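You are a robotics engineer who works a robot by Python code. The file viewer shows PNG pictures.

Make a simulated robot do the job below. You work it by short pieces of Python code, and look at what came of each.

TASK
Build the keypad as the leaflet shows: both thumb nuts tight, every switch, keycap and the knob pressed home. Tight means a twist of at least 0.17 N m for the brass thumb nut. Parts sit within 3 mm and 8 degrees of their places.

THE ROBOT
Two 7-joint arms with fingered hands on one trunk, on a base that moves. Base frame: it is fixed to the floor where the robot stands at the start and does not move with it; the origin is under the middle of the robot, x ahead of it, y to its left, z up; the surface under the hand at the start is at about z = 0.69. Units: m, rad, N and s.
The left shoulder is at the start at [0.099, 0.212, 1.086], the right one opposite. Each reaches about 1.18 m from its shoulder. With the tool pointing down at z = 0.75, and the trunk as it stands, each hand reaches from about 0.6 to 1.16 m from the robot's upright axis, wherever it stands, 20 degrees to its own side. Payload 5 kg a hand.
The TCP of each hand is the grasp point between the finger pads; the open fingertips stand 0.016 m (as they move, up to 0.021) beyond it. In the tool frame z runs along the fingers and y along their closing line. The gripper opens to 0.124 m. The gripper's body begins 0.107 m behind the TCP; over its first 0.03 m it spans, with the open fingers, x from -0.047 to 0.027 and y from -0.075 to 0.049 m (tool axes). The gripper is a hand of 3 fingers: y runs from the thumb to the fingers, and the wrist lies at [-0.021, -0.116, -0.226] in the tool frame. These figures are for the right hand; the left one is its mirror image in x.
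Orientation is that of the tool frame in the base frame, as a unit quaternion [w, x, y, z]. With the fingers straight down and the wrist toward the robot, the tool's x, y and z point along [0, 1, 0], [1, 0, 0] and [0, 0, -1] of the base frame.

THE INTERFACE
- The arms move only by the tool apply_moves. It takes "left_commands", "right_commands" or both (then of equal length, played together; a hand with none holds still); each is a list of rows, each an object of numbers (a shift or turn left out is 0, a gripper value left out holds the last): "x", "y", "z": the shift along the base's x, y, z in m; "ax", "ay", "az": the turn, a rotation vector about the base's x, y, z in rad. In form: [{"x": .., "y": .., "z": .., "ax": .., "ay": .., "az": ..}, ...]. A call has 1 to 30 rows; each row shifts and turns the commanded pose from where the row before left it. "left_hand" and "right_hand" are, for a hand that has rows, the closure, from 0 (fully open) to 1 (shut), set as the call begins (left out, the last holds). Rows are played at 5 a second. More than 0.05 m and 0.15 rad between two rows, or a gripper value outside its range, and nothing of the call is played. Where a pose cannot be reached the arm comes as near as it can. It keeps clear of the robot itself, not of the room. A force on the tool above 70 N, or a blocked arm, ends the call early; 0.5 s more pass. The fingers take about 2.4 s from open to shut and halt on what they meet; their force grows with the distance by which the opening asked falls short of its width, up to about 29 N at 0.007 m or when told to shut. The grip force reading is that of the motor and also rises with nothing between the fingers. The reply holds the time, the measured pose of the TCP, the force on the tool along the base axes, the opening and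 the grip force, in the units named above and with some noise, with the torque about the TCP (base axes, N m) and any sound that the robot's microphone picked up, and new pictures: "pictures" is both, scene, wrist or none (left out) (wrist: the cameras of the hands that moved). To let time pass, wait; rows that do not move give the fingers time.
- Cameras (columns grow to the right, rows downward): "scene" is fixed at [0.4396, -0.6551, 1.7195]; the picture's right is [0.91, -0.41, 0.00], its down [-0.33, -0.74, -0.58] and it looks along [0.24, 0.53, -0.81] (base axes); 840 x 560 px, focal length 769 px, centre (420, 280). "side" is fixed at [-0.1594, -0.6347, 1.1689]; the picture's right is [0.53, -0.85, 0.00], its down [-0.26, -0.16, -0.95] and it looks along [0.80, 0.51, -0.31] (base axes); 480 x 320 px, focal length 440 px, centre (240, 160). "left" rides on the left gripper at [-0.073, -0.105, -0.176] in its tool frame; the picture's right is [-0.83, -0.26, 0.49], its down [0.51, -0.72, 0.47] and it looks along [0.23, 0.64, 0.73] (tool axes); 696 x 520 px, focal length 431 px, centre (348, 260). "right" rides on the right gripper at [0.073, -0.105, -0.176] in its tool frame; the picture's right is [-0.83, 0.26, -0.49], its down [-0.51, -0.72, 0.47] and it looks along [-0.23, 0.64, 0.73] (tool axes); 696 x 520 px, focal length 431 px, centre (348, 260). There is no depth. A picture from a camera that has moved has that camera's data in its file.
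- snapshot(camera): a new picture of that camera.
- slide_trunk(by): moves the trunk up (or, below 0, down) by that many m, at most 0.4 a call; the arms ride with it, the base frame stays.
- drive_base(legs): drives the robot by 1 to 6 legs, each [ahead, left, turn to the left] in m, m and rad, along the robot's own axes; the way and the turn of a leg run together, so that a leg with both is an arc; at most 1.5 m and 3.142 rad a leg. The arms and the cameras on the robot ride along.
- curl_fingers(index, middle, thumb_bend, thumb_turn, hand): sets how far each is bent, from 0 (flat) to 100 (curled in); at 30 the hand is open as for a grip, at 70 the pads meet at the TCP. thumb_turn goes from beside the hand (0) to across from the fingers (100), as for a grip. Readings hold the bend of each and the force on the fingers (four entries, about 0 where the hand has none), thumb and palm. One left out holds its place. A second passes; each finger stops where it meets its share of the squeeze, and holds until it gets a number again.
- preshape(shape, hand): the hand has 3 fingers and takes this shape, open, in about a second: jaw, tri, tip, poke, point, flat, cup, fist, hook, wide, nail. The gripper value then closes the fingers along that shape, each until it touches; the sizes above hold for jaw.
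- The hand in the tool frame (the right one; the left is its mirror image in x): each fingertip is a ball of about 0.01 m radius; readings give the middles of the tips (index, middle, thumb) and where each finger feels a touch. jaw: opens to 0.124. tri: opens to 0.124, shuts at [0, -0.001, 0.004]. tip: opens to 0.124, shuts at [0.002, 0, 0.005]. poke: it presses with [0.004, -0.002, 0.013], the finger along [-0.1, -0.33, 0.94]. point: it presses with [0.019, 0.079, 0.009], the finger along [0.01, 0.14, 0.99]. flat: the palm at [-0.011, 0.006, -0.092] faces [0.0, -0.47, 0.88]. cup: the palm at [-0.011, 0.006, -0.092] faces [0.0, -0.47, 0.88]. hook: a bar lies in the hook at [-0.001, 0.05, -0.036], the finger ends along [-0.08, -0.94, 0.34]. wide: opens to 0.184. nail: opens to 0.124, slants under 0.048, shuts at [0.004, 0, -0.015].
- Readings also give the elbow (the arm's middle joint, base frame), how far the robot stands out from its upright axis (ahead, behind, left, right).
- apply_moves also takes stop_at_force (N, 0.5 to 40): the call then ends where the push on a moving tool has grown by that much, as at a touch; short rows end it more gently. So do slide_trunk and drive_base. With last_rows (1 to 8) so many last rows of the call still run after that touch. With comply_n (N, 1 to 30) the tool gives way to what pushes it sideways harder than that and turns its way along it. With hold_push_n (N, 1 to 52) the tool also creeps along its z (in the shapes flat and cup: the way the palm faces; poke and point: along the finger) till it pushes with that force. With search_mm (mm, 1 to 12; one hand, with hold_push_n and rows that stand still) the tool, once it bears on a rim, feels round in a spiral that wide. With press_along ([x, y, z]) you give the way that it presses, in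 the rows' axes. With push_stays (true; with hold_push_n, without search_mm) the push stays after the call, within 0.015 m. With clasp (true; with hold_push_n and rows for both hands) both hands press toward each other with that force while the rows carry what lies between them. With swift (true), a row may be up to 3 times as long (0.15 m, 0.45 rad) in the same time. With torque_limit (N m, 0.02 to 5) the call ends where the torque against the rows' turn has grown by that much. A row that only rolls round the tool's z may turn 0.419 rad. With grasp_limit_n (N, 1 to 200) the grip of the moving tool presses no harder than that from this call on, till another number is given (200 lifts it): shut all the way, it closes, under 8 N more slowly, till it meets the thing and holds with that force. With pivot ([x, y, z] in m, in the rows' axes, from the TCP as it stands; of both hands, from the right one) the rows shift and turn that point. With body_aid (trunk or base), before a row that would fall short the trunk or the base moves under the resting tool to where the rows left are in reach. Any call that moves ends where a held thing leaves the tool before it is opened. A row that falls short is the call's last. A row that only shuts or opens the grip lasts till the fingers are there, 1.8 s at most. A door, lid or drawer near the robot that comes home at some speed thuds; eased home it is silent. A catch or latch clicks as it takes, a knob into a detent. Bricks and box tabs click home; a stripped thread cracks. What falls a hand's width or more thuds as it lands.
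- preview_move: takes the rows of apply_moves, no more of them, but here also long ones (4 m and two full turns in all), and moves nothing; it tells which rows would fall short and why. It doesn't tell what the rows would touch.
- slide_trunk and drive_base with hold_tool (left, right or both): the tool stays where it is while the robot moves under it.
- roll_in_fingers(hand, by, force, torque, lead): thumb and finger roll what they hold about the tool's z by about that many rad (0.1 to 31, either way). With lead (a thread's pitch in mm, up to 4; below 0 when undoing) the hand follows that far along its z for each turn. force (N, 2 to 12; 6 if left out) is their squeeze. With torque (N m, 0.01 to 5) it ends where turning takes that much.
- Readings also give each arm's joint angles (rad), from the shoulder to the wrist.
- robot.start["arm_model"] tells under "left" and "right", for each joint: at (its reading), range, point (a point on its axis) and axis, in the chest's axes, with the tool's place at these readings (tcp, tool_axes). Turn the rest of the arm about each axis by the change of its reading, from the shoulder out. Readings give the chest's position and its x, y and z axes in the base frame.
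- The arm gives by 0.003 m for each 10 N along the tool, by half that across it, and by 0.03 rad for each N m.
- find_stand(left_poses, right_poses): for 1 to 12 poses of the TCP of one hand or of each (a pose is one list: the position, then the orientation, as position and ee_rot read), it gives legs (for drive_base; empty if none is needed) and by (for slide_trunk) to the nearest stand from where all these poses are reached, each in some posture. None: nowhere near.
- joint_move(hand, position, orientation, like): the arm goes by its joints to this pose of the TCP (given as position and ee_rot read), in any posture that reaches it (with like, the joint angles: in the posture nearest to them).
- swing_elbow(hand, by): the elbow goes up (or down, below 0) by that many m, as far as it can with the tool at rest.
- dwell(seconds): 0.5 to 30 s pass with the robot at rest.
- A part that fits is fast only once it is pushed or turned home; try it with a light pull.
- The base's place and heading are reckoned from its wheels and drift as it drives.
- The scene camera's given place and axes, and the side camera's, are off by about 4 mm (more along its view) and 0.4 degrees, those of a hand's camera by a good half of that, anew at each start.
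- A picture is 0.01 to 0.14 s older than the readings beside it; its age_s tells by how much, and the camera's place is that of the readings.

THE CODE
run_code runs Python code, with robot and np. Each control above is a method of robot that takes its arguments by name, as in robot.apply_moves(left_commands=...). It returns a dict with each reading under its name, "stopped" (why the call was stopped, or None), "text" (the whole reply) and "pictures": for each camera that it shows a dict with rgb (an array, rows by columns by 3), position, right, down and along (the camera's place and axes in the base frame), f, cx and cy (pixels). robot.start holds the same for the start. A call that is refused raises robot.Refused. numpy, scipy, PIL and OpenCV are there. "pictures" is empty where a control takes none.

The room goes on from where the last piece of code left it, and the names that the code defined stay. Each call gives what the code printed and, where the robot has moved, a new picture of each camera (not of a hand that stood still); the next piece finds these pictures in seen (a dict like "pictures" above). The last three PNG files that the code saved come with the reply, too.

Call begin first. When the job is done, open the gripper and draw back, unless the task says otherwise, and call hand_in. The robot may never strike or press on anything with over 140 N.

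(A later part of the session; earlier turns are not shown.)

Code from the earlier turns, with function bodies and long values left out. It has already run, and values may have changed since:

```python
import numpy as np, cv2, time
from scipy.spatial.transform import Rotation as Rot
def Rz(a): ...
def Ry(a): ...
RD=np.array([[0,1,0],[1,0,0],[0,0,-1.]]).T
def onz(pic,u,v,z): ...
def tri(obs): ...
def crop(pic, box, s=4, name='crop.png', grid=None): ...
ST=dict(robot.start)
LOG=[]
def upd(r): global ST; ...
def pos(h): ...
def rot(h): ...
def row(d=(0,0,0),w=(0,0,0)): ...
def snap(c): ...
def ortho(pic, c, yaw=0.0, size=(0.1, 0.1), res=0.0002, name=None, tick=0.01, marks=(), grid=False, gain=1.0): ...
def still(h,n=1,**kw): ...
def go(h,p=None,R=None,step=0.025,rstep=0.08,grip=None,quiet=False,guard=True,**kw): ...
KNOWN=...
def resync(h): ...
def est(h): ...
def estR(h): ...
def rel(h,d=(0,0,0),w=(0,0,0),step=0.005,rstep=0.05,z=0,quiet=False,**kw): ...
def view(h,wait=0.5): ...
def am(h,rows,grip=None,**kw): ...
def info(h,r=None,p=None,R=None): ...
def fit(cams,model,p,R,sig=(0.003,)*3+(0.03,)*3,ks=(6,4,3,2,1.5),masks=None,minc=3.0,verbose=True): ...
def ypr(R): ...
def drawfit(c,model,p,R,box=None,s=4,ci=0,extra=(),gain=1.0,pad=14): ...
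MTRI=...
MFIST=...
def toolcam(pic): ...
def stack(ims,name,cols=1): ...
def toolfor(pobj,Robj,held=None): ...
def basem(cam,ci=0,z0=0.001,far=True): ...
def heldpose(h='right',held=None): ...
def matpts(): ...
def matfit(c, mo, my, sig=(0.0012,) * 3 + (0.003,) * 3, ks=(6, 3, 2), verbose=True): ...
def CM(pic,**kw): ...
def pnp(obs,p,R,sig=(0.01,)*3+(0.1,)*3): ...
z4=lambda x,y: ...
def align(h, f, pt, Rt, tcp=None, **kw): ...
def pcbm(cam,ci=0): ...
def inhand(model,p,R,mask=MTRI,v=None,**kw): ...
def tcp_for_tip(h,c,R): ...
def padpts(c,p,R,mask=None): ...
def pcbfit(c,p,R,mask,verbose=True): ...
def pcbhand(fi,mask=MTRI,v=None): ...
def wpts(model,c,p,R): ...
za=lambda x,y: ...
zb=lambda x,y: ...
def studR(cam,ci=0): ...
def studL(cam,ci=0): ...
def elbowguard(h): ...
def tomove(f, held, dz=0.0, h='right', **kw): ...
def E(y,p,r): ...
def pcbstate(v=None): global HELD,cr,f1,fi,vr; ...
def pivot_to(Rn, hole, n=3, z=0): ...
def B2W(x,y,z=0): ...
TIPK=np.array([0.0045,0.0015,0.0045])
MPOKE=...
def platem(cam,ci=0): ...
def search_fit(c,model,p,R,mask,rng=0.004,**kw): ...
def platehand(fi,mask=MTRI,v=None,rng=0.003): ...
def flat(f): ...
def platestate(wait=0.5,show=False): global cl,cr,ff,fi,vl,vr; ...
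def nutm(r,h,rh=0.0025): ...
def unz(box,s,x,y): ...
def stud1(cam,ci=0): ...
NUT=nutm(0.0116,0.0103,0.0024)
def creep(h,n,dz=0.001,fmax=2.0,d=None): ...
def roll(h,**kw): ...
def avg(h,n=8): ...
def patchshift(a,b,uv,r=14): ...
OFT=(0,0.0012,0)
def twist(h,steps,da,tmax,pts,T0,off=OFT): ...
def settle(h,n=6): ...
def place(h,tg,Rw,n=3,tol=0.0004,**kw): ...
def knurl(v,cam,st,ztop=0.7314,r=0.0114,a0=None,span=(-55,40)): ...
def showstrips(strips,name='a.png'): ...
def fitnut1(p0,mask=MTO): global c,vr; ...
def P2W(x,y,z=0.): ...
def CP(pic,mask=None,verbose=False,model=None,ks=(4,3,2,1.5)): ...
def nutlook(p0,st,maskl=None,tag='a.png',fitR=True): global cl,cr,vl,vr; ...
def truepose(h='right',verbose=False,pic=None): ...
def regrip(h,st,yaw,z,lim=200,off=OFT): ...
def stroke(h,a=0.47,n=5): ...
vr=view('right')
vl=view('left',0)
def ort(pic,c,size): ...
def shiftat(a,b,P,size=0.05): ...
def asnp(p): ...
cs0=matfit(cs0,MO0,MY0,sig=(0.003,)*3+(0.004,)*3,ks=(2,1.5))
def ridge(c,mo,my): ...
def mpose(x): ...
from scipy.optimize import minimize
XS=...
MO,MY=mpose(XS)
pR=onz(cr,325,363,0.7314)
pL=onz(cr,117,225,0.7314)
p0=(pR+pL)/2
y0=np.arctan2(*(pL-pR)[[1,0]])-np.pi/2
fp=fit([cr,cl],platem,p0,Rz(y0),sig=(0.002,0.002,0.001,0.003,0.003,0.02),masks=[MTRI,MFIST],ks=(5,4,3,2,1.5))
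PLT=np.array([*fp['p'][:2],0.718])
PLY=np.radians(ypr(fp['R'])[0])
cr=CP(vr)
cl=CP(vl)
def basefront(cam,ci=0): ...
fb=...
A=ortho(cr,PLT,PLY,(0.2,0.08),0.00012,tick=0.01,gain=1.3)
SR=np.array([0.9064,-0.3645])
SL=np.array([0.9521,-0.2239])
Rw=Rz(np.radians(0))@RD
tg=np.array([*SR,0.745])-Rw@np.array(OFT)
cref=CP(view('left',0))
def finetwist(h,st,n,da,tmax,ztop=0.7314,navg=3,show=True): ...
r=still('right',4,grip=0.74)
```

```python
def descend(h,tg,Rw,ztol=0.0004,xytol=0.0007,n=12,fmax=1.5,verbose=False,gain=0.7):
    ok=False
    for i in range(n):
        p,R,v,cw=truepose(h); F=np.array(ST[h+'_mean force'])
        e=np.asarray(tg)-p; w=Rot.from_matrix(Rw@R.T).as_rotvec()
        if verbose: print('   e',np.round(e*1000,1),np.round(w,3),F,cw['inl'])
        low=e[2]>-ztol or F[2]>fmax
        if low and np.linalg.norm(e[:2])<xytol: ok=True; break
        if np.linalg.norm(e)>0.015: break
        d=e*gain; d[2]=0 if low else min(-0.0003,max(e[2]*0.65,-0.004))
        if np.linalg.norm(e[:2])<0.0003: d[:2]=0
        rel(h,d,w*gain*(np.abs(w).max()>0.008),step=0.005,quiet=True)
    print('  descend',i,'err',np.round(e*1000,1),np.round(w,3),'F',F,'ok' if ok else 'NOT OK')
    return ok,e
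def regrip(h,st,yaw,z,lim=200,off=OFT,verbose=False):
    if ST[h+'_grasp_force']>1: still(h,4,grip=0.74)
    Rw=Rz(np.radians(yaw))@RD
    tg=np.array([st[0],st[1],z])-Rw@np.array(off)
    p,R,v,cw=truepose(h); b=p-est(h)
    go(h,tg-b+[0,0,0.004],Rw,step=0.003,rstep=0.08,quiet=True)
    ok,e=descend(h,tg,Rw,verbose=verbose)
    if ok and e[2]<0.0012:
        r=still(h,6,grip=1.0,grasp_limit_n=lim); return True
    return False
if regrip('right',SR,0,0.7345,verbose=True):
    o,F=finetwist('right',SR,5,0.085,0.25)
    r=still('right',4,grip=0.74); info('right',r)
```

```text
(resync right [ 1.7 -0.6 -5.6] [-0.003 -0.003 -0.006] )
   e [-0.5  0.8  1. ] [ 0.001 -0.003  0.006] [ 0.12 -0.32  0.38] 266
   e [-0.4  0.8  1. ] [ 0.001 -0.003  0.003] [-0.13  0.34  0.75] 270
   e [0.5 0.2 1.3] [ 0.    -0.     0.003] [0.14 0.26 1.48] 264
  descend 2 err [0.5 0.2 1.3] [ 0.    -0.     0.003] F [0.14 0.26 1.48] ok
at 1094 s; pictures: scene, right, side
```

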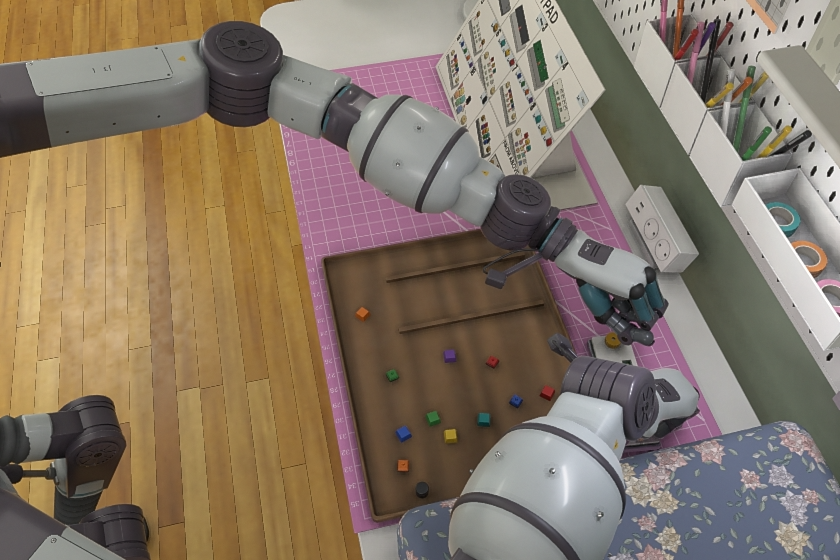

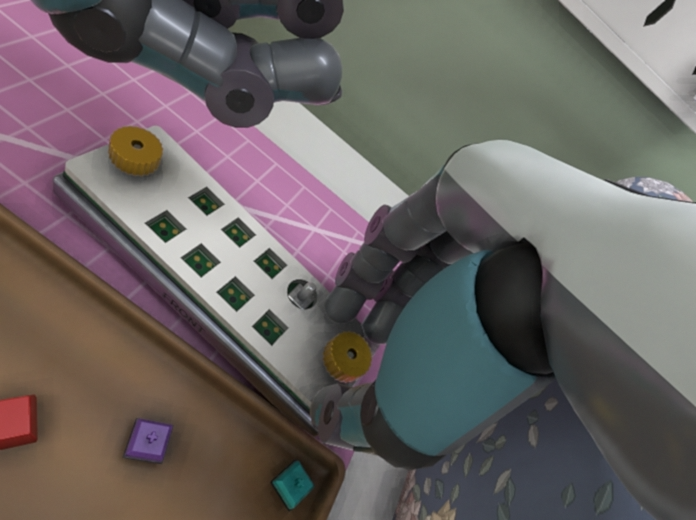

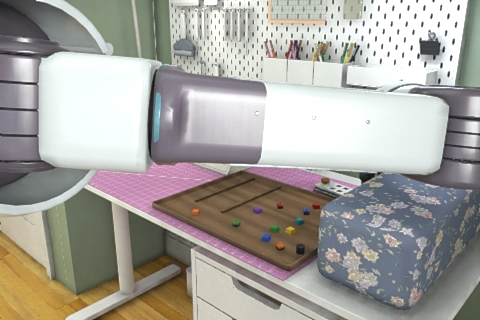

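```python
rel('right',(0,0,0.0007),z=2)
p,R,v,cw=truepose('right'); print(p,ST['right_mean force'])
r=still('right',6,grip=1.0,grasp_limit_n=200); info('right',r)
o,F=finetwist('right',SR,5,0.085,0.25)
r=still('right',4,grip=0.74); info('right',r)
```

```text
R t=1099.1 p=[ 0.9035 -0.3624  0.733 ] est=[ 0.9039 -0.3629  0.7336] F=[-1.1, -0.3, 1.0] T=[0.02, -0.02, -0.01] gap=0.0320 gf=0.0 elz=1.03 |left_mean force: [0.01, -0.06, -0.11] |right_mean force: [0.28, 0.37, 0.58]
[ 0.9046 -0.3647  0.7334] [0.58, 0.02, 0.26]
R t=1102.0 p=[ 0.9022 -0.3635  0.7354] est=[ 0.9033 -0.3631  0.7342] F=[-4.5, 1.3, 0.5] T=[0.09, 0.08, 0.02] gap=0.0055 gf=17.7 elz=1.03 |left_mean force: [-0.27, -0.07, 0.06] |right_mean force: [-1.94, 0.55, 1.49] |right_touch: [[0.0101, 0.0099, 0.0052], [-0.0106, 0.0118, 0.0062], [-0.003, -0.0044, 0.0027]]
start T -0.063 [-2.1 -1.5  2.2] gap 0.002
  0 yaw -5.1 T 0.012 [-2.6  0.4  2.3] 0.0019 
  1 yaw -10.0 T 0.107 [-3.5  0.5  2.9] 0.0022 
  2 yaw -15.2 T 0.089 [-6.8  3.9  8.1] 0.0019 
R t=1113.2 p=[ 0.8998 -0.3595  0.7392] est=[ 0.9014 -0.3616  0.7369] F=[-1.8, 2.5, -0.1] T=[-0.07, 0.05, 0.17] gap=0.0356 gf=0.1 elz=1.04 |left_mean force: [-0.06, 0.07, 0.11] |right_mean force: [-2.57, 2.01, -0.37] |right_touch: [[0.0063, 0.0287, 0.0065], [-0.0103, 0.0331, 0.0138], None]
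at 1113 s; pictures: scene, right, side, a.png
```

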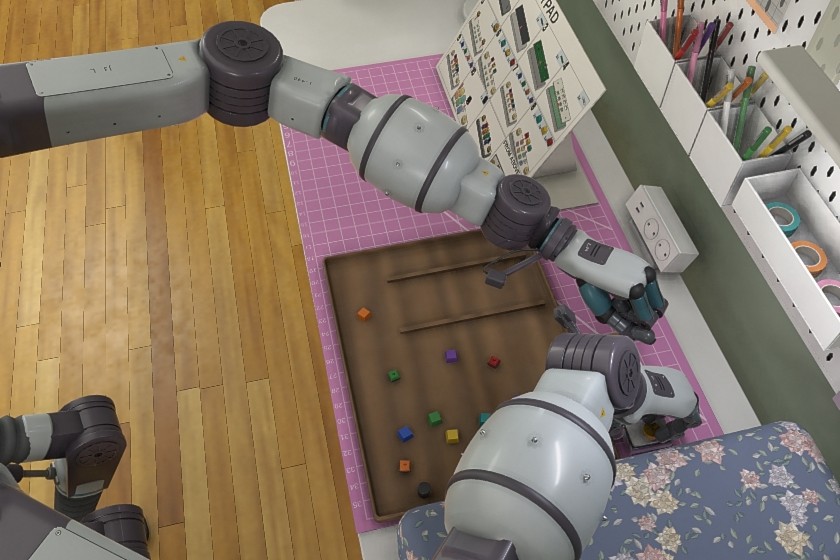

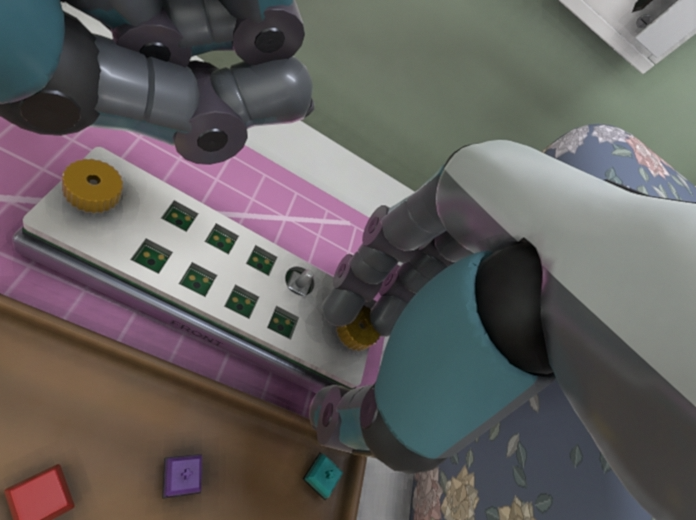

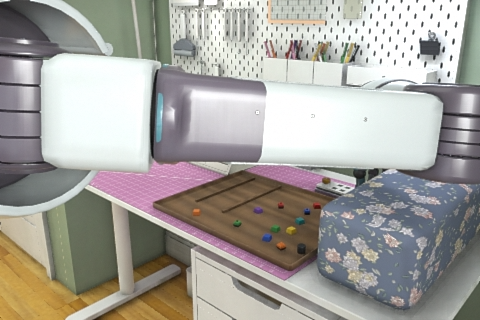

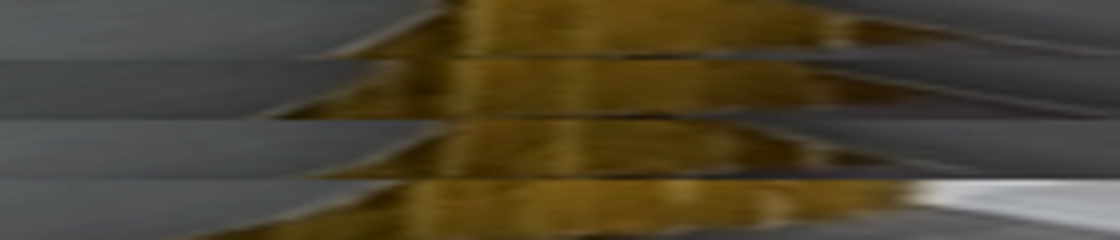

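```python
r=rel('right',(0.003,-0.002,0.012),step=0.004); r=rel('right',(0,0,0.035),step=0.01)
go('right',(0.895,-0.355,0.79),Rz(np.radians(-12))@RD,step=0.01,rstep=0.07); resync('right')
vr=view('right'); vl=view('left',0); s2=snap('scene')
def refit_mat():
    global MO,MY,XS
    cs=dict(cs0); cs['rgb']=snap('scene')['rgb']; cs.pop('_r',None)
    best=max(((ridge(cs,*mpose(XS+[dx,dy,da])),*(XS+[dx,dy,da])) for dx in np.arange(-0.005,0.0051,0.001) for dy in np.arange(-0.005,0.0051,0.001) for da in np.arange(-0.012,0.0121,0.003)))
    x0=np.array(best[1:])*1e3
    s=minimize(lambda x:-ridge(cs,*mpose(x*1e-3)),x0,method='Nelder-Mead',options=dict(initial_simplex=x0+np.vstack([np.zeros(3),np.eye(3)*0.7])))
    print('mat',np.round(s.x,2),-s.fun); XS=s.x*1e-3; MO,MY=mpose(XS)
refit_mat()
cr=CM(vr); cl=CM(vl)
```

```text
(resync right [ 1.4 -1.4 -6.8] [-0.008  0.006  0.001] )
R t=1114.5 p=[ 0.9058 -0.365   0.7421] est=[ 0.9058 -0.365   0.7421] F=[-0.3, 2.4, -10.0] T=[-0.28, 0.27, 0.25] gap=0.0342 gf=0.0 elz=1.03 |right_touch: [[0.0072, 0.0262, 0.008], [-0.01, 0.0324, 0.0151], None]
  (resync right [-1.2  0.8  6.2] [ 0.009 -0.008 -0.007] )
R t=1116.0 p=[ 0.9046 -0.3642  0.7833] est=[ 0.9046 -0.3642  0.7833] F=[-0.6, -1.3, 0.2] T=[-0.01, -0.04, -0.01] gap=0.0319 gf=0.0 elz=1.05
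R t=1116.9 p=[ 0.8978 -0.3564  0.7901] est=[ 0.8964 -0.3557  0.7901] F=[-0.1, -0.7, 0.3] T=[0.0, -0.01, 0.0] gap=0.0319 gf=0.2 elz=1.05 eR=[-0.004, -0.001, 0.005]
mat [-4.6  -4.64 -5.16] 1655.0458984375
  mat x [-0.6 -1.4  0.1 -1.   2.3 -1.6] n 97 med 0.15 sd [0.51 0.54 0.41 1.57 1.91 0.92]
  mat x [-0.6 -1.1 -0.   0.9  0.4 -1.4] n 50 med 0.09 sd [0.77 0.51 0.68 1.41 2.03 1.68]
at 1117 s; pictures: scene, right, side
```

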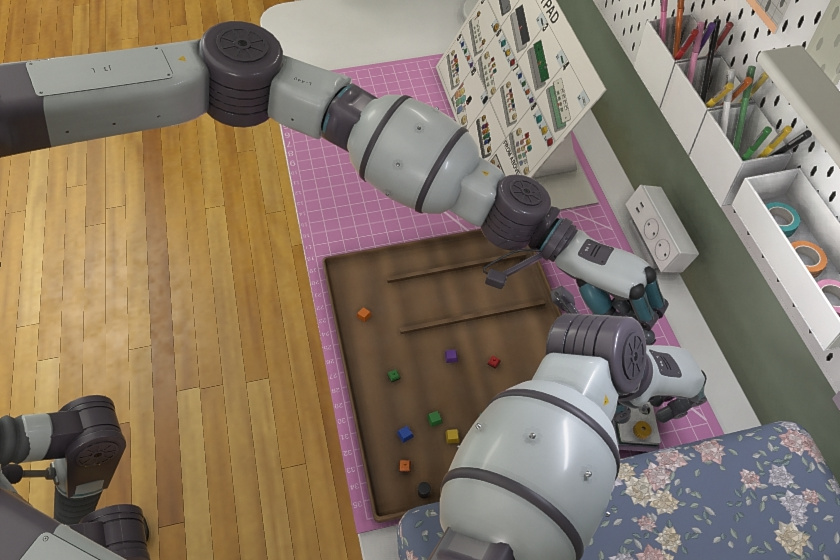

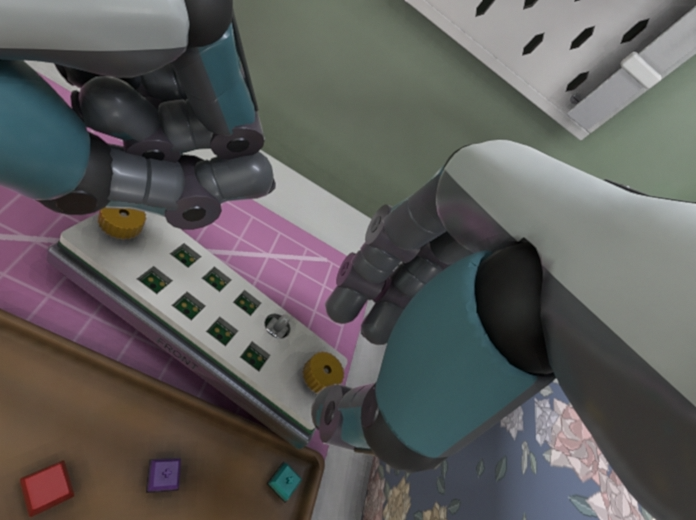

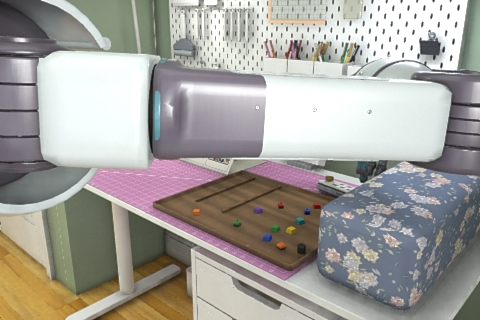

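```python
upd(robot.dwell(seconds=1.0)); print({k:v for k,v in LOG[-1].items() if k not in KNOWN})
vr=view('right'); vl=view('left',0); sd=snap('side'); s2=snap('scene')
stack([crop(vr,(30,180,400,480),2.4,None),crop(vl,(380,270,696,520),2.8,None),crop(sd,(290,150,380,220),9,None),crop(s2,(580,380,700,470),7,None)],'a.png',2)
for L in LOG[-8:]: print(L['time_s'],L['right_wrist_force'],[ (k,L[k]) for k in L if k not in KNOWN and 'mean' not in k])
```

```text
{'left_mean force': [0.09, -0.07, -0.02], 'right_mean force': [0.2, -0.05, -0.11]}
1110.5 [-5.9, 4.0, 7.7] [('right_touch', [[0.0112, 0.0107, 0.0131], [-0.0093, 0.0178, 0.0141], [-0.0047, 0.0008, 0.0086]])]
1113.2 [-1.8, 2.5, -0.1] [('right_touch', [[0.0063, 0.0287, 0.0065], [-0.0103, 0.0331, 0.0138], None])]
1114.5 [-0.3, 2.4, -10.0] [('right_touch', [[0.0072, 0.0262, 0.008], [-0.01, 0.0324, 0.0151], None])]
1116.0 [-0.6, -1.3, 0.2] []
1116.9 [-0.1, -0.7, 0.3] []
1117.4 [-0.2, -0.3, 1.3] []
1118.4 [-0.3, -1.1, -0.2] []
1118.9 [-0.1, 0.1, -0.7] []
at 1119 s; pictures: scene, side, a.png
```

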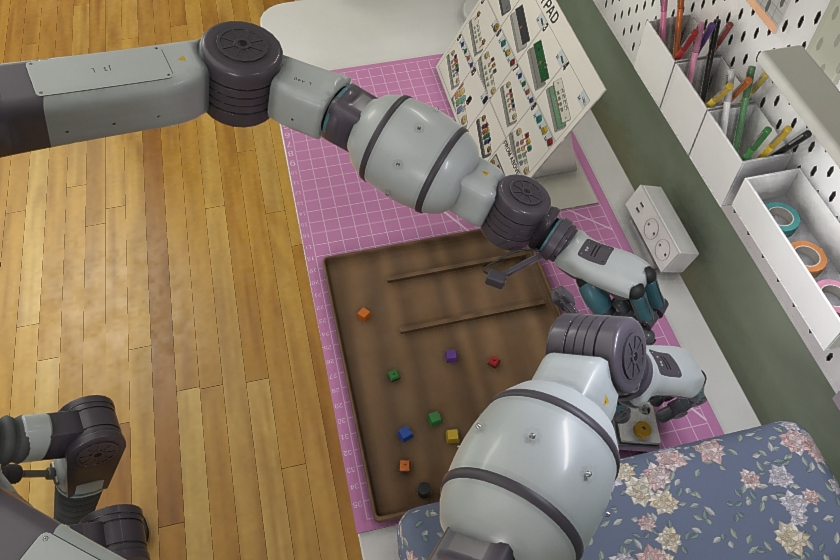

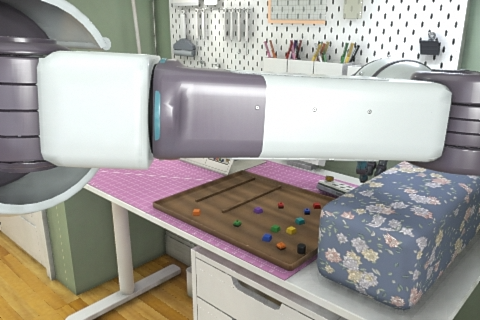

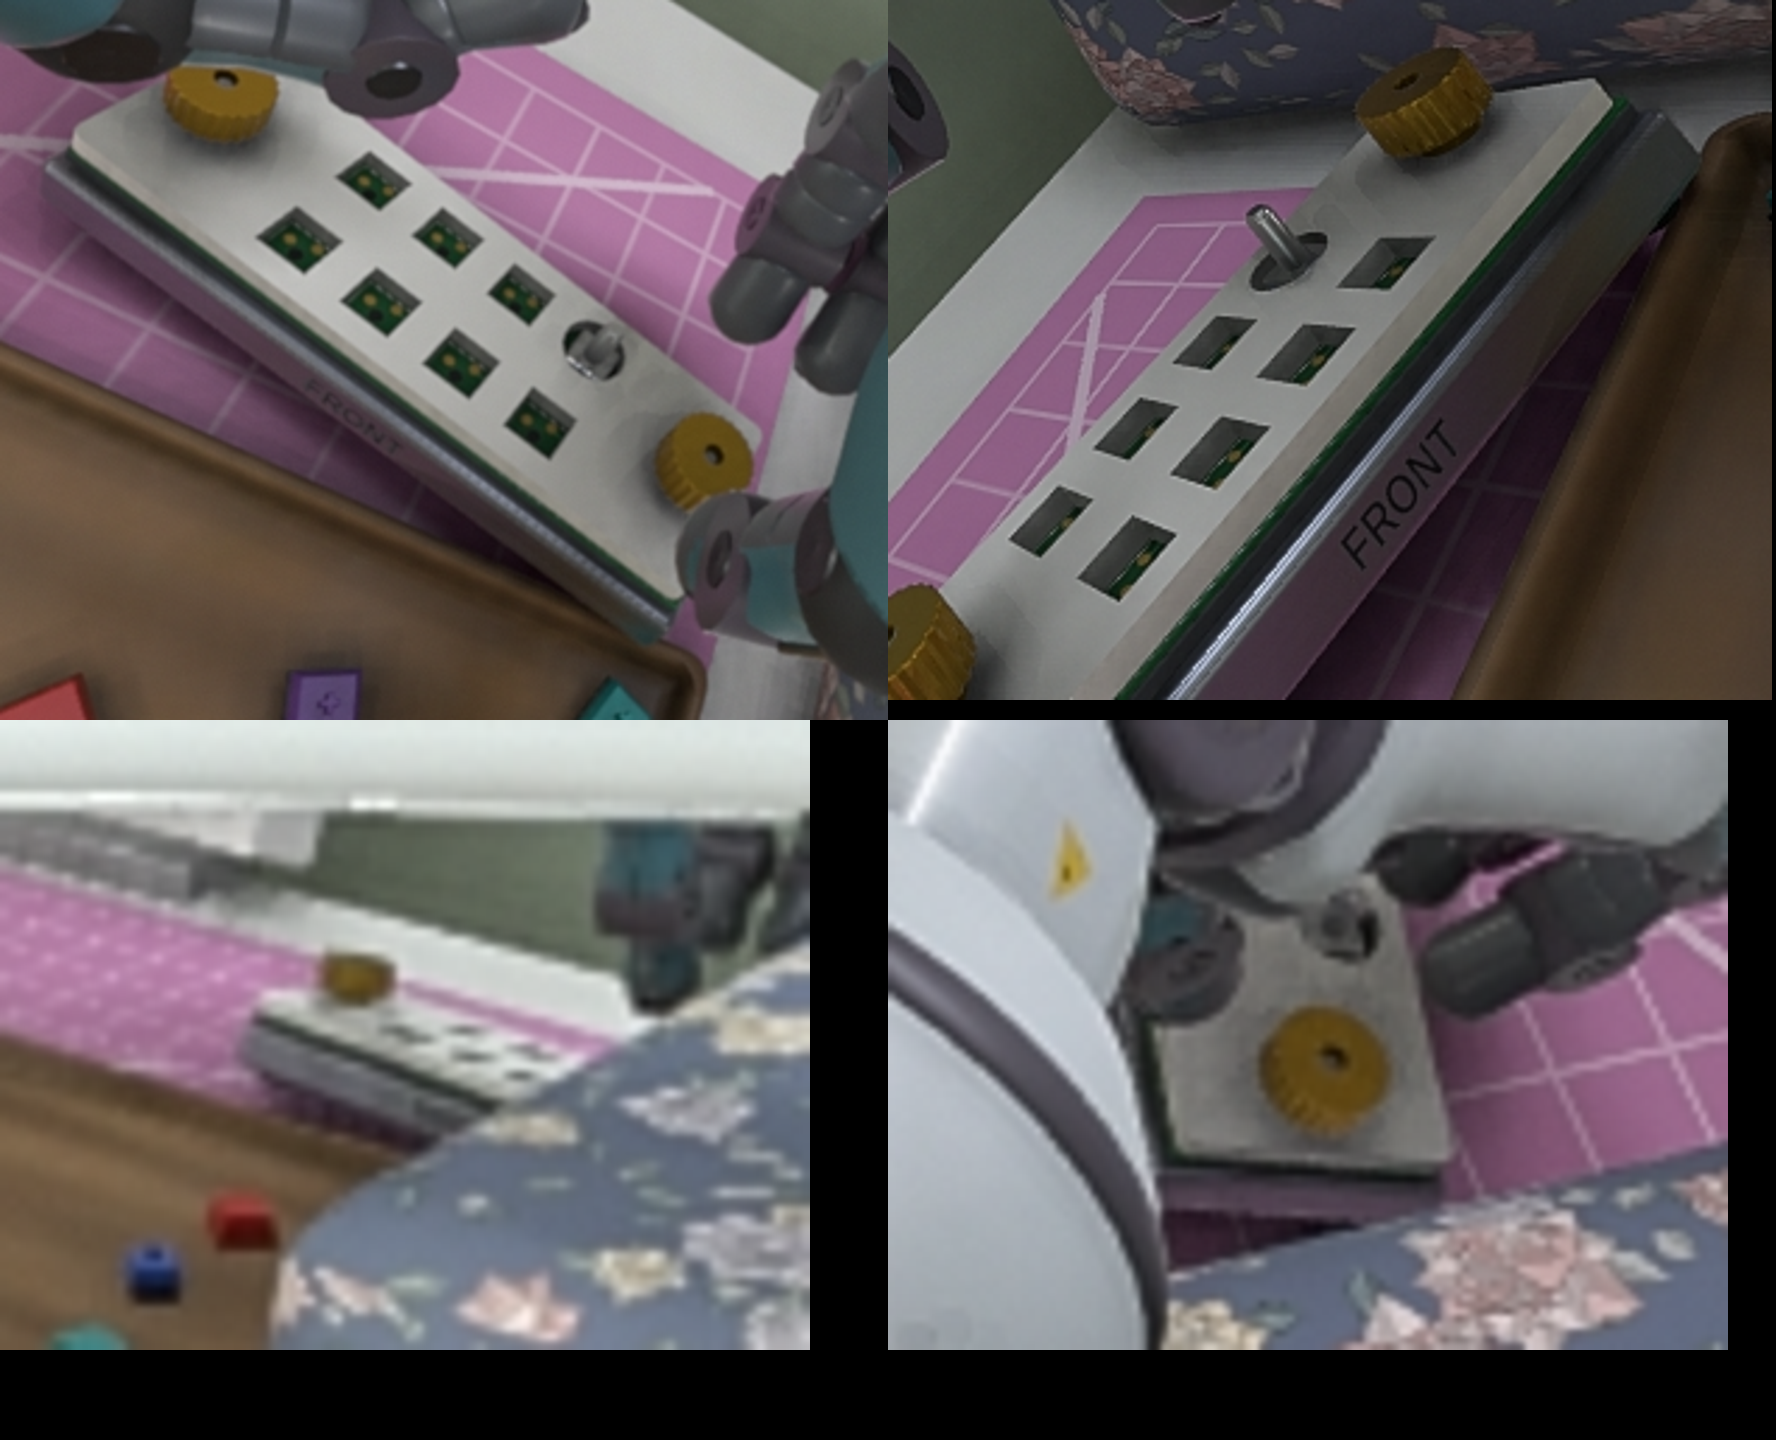

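```python
cr=CM(vr,verbose=False); cl=CM(vl,verbose=False)
bR=(30,180); bL=(380,270)
hl={(-14,-36):((540,423),(1388,264)),(-14,-12):((461,362),(1307,352)),(-14,12):((381,300),(1220,452)),(-14,36):((299,240),(1128,559)),(14,-12):((521,293),(1215,342)),(14,12):((448,237),(1136,428)),(14,36):((374,180),(1052,521))}
A=[];B=[]
for k,(a,b) in hl.items():
    P,e=tri([(cr,*unz(bR,2.4,*a)),(cl,*unz(bL,2.8,b[0]-888,b[1]))]); A.append([k[0]*1e-3,k[1]*1e-3,0]); B.append(P)
A=np.array(A);B=np.array(B)
Rr,_=Rot.align_vectors(B-B.mean(0),A-A.mean(0)); Rp=Rr.as_matrix(); pp=B.mean(0)-Rp@A.mean(0); print(pp,ypr(Rp))
fp=fit([cr,cl],platem,pp,Rp,sig=(0.002,0.002,0.002,0.03,0.03,0.02),masks=[MTRI,MFIST],ks=(4,3,2,1.5))
pp,Rp=fp['p'],fp['R']
for nm,q in [('FR bottom',(-0.031,-0.091,-0.0225)),('FL bottom',(-0.031,0.091,-0.0225)),('BR bottom',(0.031,-0.091,-0.0225)),('BL bottom',(0.031,0.091,-0.0225)),('nutR',(0,-0.074,0.0135)),('plate FR',(-0.028,-0.088,0))]: print(nm,pp+Rp@q)
ortho(cr,(0.88,-0.33,0.707),0.,(0.16,0.12),0.00015,name='a.png',gain=1.3,grid=True,marks=[pp+Rp@np.array((-0.031,-0.091,-0.0225))])
```

```text
[ 0.9346 -0.2994  0.7246] [-24.1028   9.5594  -2.5448]
  fit p [ 0.9347 -0.2995  0.7247] ypr [-23.99   9.46  -2.35] dx [ 0.2 -0.1  0.1  2.3 -2.9  1.5] inl 514/598 med 0.16 sd [0.06 0.06 0.07 1.56 1.36 1.48]
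FR bottom [ 0.8667 -0.3698  0.7113]
FL bottom [ 0.9395 -0.2031  0.7039]
BR bottom [ 0.9225 -0.3946  0.7011]
BL bottom [ 0.9953 -0.228   0.6937]
nutR [ 0.9074 -0.3677  0.741 ]
plate FR [ 0.8743 -0.3689  0.7328]
at 1119 s; pictures: a.png
```

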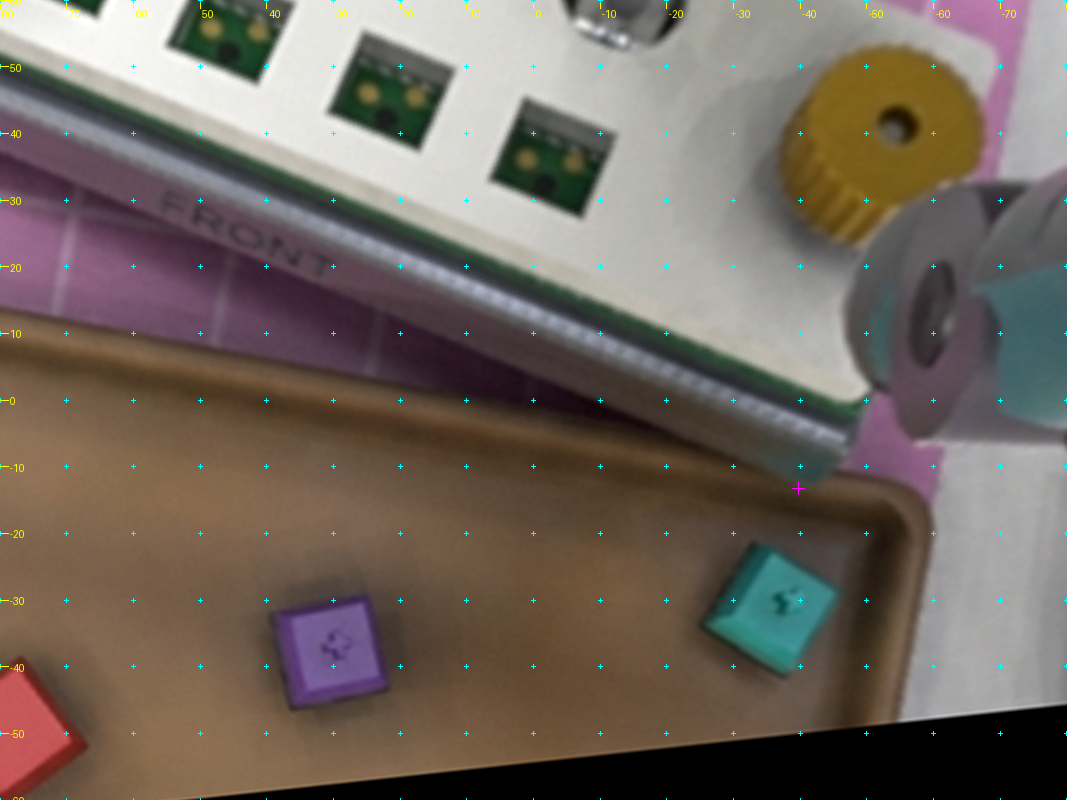

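```python
upd(robot.preshape(shape='poke',hand='right'))
RP=Rz(np.radians(-18))@Ry(np.radians(-15))@RD
edge=pp+Rp@np.array([-0.031,-0.060,-0.010]); print(edge)
u=Rz(np.radians(-22))@np.array([1,0,0])
ball=edge-0.019*u; ball[2]=0.7235
tg=ball-RP@TIPK; print(ball,tg)
go('right',tg+[0,0,0.04],RP,step=0.012)
go('right',tg,RP,step=0.006,stop_at_force=2.5)
vr=view('right'); vl=view('left',0)
stack([crop(vr,(150,200,500,500),2.4,None),crop(vl,(380,220,696,520),2.4,None)],'a.png',2)
```

```text
[ 0.8811 -0.3417  0.7223]
[ 0.8635 -0.3346  0.7235] [ 0.8596 -0.3381  0.7275]
R t=1121.9 p=[ 0.8589 -0.3391  0.7657] est=[ 0.8592 -0.3387  0.7664] F=[-0.7, 0.0, 0.4] T=[0.0, 0.0, 0.01] gap=0.0001 gf=0.0 elz=1.03 eR=[0.002, -0.007, 0.001]
R t=1123.9 p=[ 0.8595 -0.336   0.7263] est=[ 0.8596 -0.3372  0.727 ] F=[0.6, 0.5, 0.0] T=[0.01, 0.01, 0.0] gap=0.0001 gf=0.0 elz=1.01 eR=[0.006, 0.004, 0.001]
at 1124 s; pictures: scene, right, side, a.png
```

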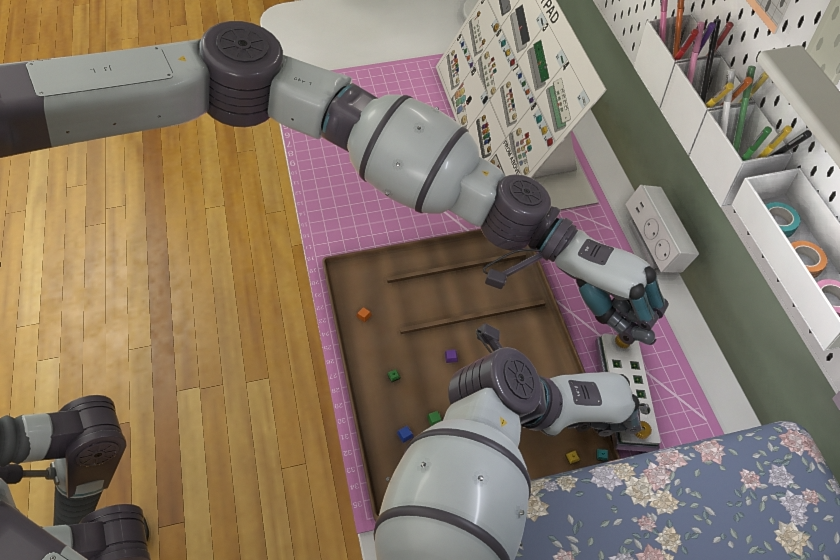

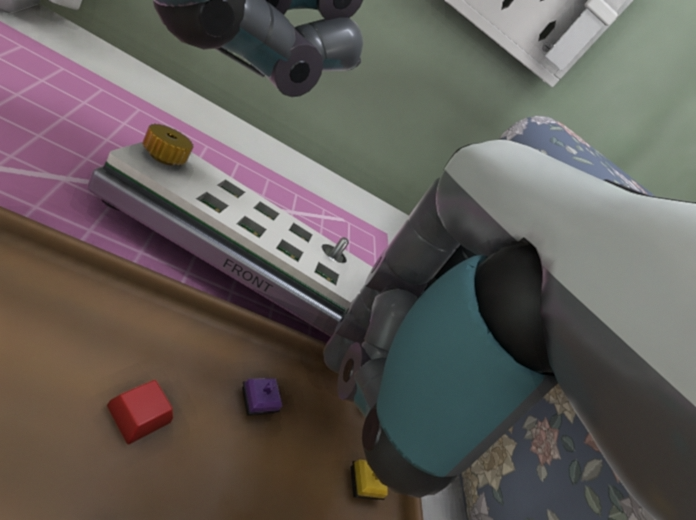

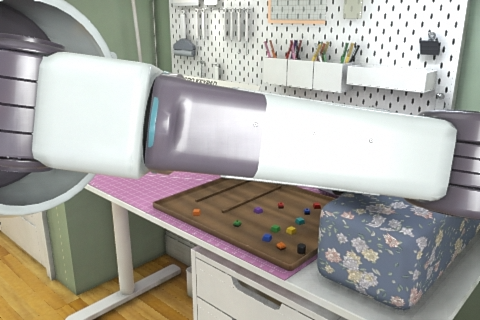

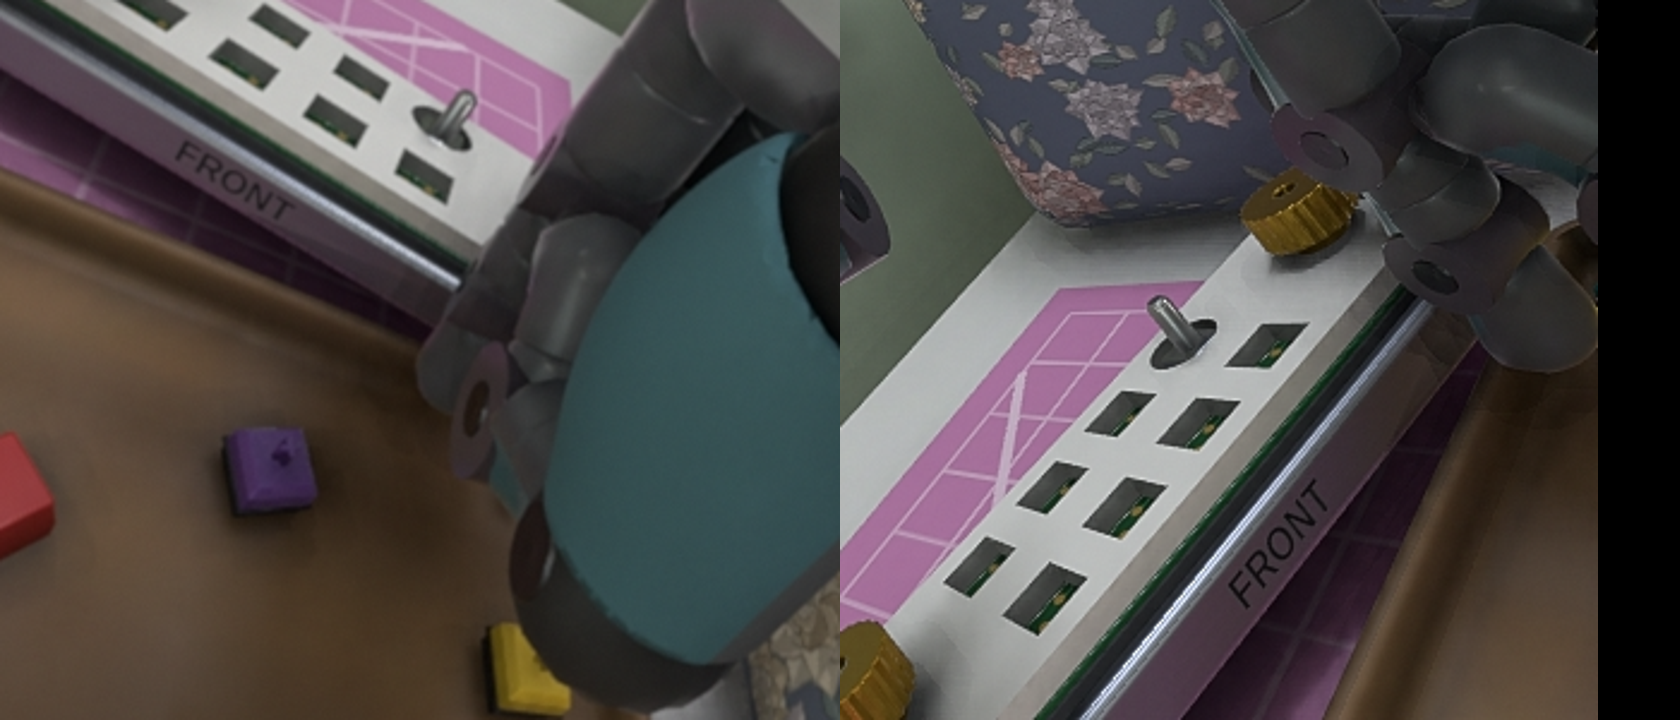

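```python
def trackplate(p,R,verbose=False):
    global vr,vl,cr,cl
    vr=view('right',0); vl=view('left',0); cr=CM(vr,verbose=False); cl=CM(vl,verbose=False)
    best=None
    flatR=Rz(np.radians(ypr(R)[0])); 
    for p0,R0 in [(p,R)]+[(np.array([p[0]+dx,p[1]+dy,0.718]),Rz(da)@flatR) for dx in (-0.004,0,0.004) for dy in (0,) for da in (0,0.04)]:
        f=fit([cr,cl],platem,p0,R0,sig=(0.004,0.004,0.003,0.06,0.06,0.04),masks=[MPOKE,MFIST],ks=(8,6,4,3,2,1.5),verbose=False)
        if best is None or f['inl']>best['inl']: best=f
        if f['inl']>0.75*f['n']: break
    return best
for i in range(9):
    r=rel('right',0.003*u,z=2,quiet=True,stop_at_force=9)
    f=trackplate(pp,Rp); pp,Rp=f['p'],f['R']
    print(i,pos('right'),ST['right_wrist_force'],'plate',pp,np.round(ypr(Rp),1),f['inl'],f['n'],[(k,r[k]) for k in r if k not in KNOWN and 'mean' not in k])
    if r['stopped'] or abs(ypr(Rp)[1])<1.5: break
stack([crop(vr,(50,100,500,500),1.8,None),crop(vl,(380,220,696,520),2.4,None)],'a.png',2)
```

```text
0 [ 0.8618 -0.337   0.726 ] [0.5, -0.9, 0.4] plate [ 0.9341 -0.2991  0.7252] [-23.9   9.6  -2.2] 402 557 []
1 [ 0.864  -0.3387  0.7273] [-0.7, 0.2, -0.4] plate [ 0.9341 -0.2991  0.7252] [-23.9   9.6  -2.2] 413 557 []
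2 [ 0.8664 -0.3401  0.7265] [-0.6, -0.5, -0.3] plate [ 0.9341 -0.2992  0.7253] [-23.8   9.6  -2.2] 431 556 []
3 [ 0.8698 -0.3413  0.7257] [-2.5, 0.8, -0.7] plate [ 0.9332 -0.2992  0.7197] [-23.6   1.4   0. ] 290 555 [('right_touch', [[0.0049, 0.0073, 0.0102], None, None])]
at 1128 s; pictures: scene, right, side, a.png
```

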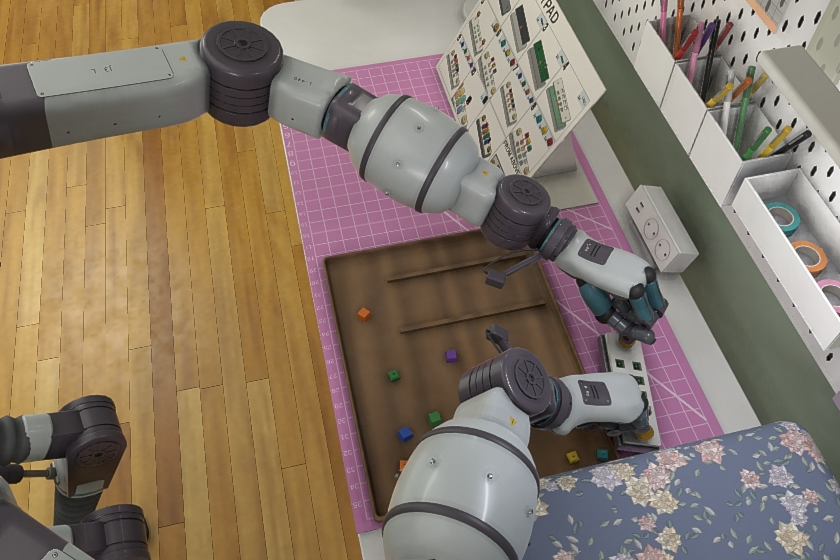

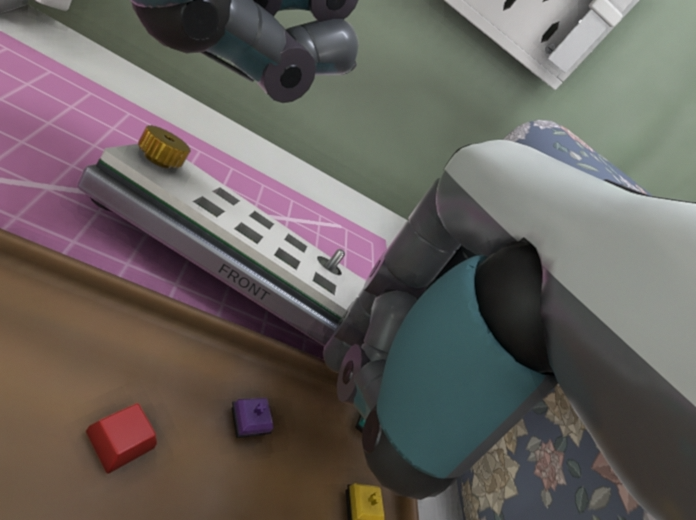

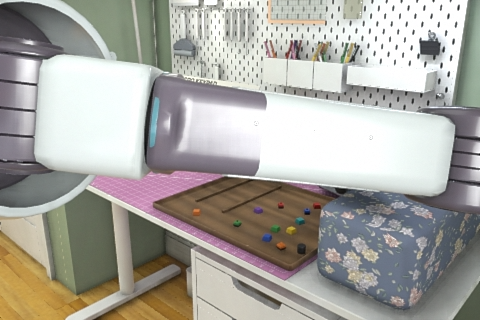

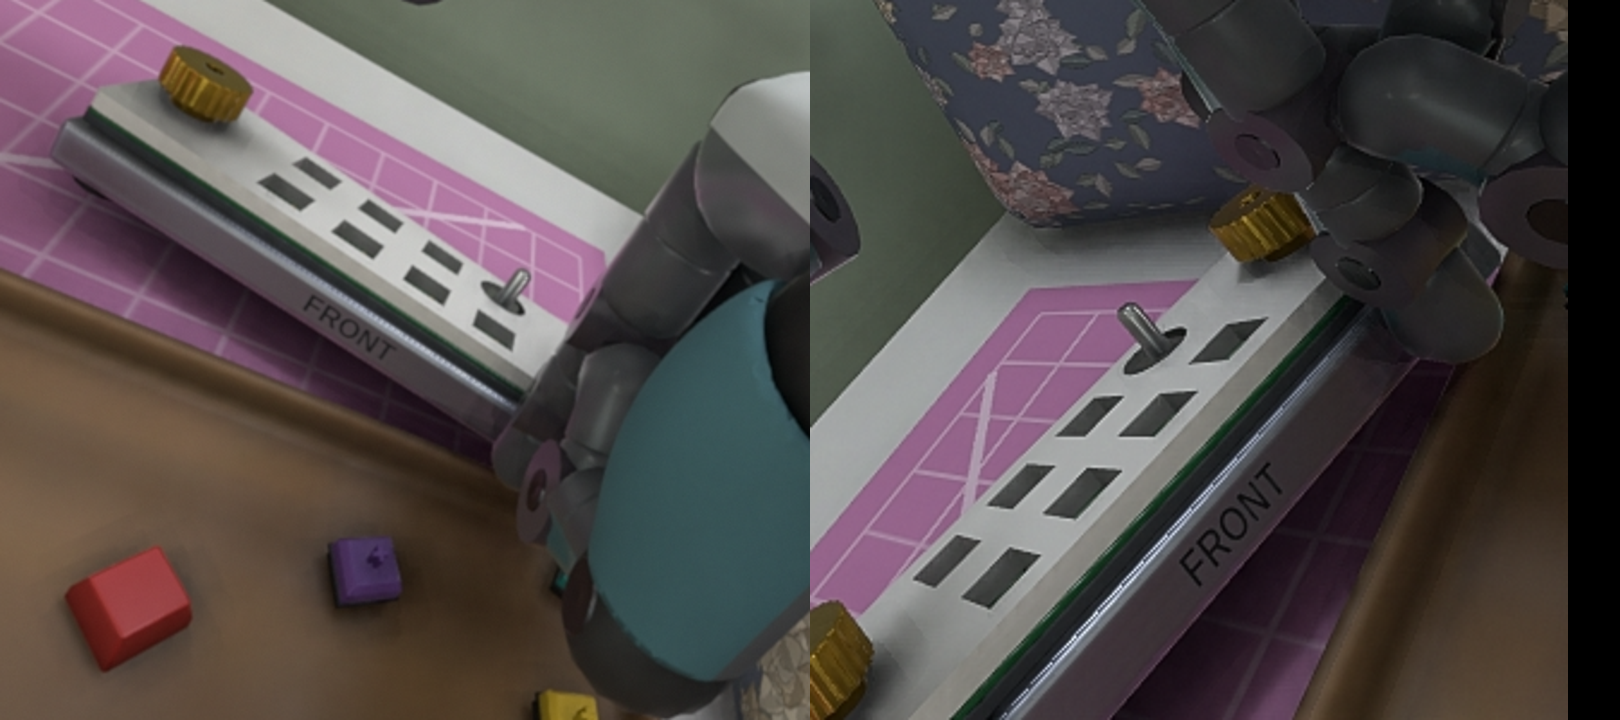

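```python
FOOT=np.array([0.024,0.08,-0.026])
def trackplate(p,R,wait=0):
    global vr,vl,cr,cl
    vr=view('right',wait); vl=view('left',0); cr=CM(vr,verbose=False); cl=CM(vl,verbose=False)
    y,pt,rl=ypr(R); foot=p+R@FOOT; foot[2]=0.692; best=None
    cands=[(p,R)]
    for pt2 in (pt+4,pt+8,0,pt-4,pt-8):
        for dy in (1.5,0,4):
            R2=Rz(np.radians(y+dy))@Ry(np.radians(pt2)); cands.append((foot-R2@FOOT,R2))
    for p0,R0 in cands:
        f=fit([cr,cl],platem,p0,R0,sig=(0.004,0.004,0.003,0.06,0.06,0.04),masks=[MPOKE,MFIST],ks=(7,5,4,3,2,1.5),verbose=False)
        if best is None or f['inl']>best['inl']: best=f
        if f['inl']>0.72*f['n']: break
    return best
f=trackplate(np.array([0.9341,-0.2992,0.7253]),E(-23.8,9.6,-2.2) if abs(ypr(E(-23.8,9.6,-2.2))[0]+23.8)<0.1 else Rot.from_euler('ZYX',[-23.8,9.6,-2.2],degrees=True).as_matrix()); pp,Rp=f['p'],f['R']
print(pp,np.round(ypr(Rp),1),f['inl'],f['n']); pt0=ypr(Rp)[1]
for i in range(8):
    if f['inl']<0.6*f['n']: break
    r=rel('right',0.002*u,z=2,quiet=True,stop_at_force=9)
    f=trackplate(pp,Rp); pp,Rp=f['p'],f['R']
    print(i,pos('right'),ST['right_wrist_force'],'plate',pp,np.round(ypr(Rp),1),f['inl'],f['n'],[(k,r[k]) for k in r if k not in KNOWN and 'mean' not in k])
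    if r['stopped'] or abs(ypr(Rp)[1])<1.5 or ypr(Rp)[1]>pt0+4: break
stack([drawfit(cr,platem,pp,Rp,box=(50,100,500,500),s=1.8),drawfit(cl,platem,pp,Rp,box=(380,220,696,520),s=2.4)],'a.png',2)
```

```text
[ 0.9366 -0.3013  0.7248] [-23.7  15.9  -0. ] 415 566
0 [ 0.8734 -0.3427  0.7265] [0.9, -0.1, -0.7] plate [ 0.9334 -0.3015  0.7176] [-20.5   0.   -0.1] 406 553 []
at 1129 s; pictures: scene, side, a.png
```

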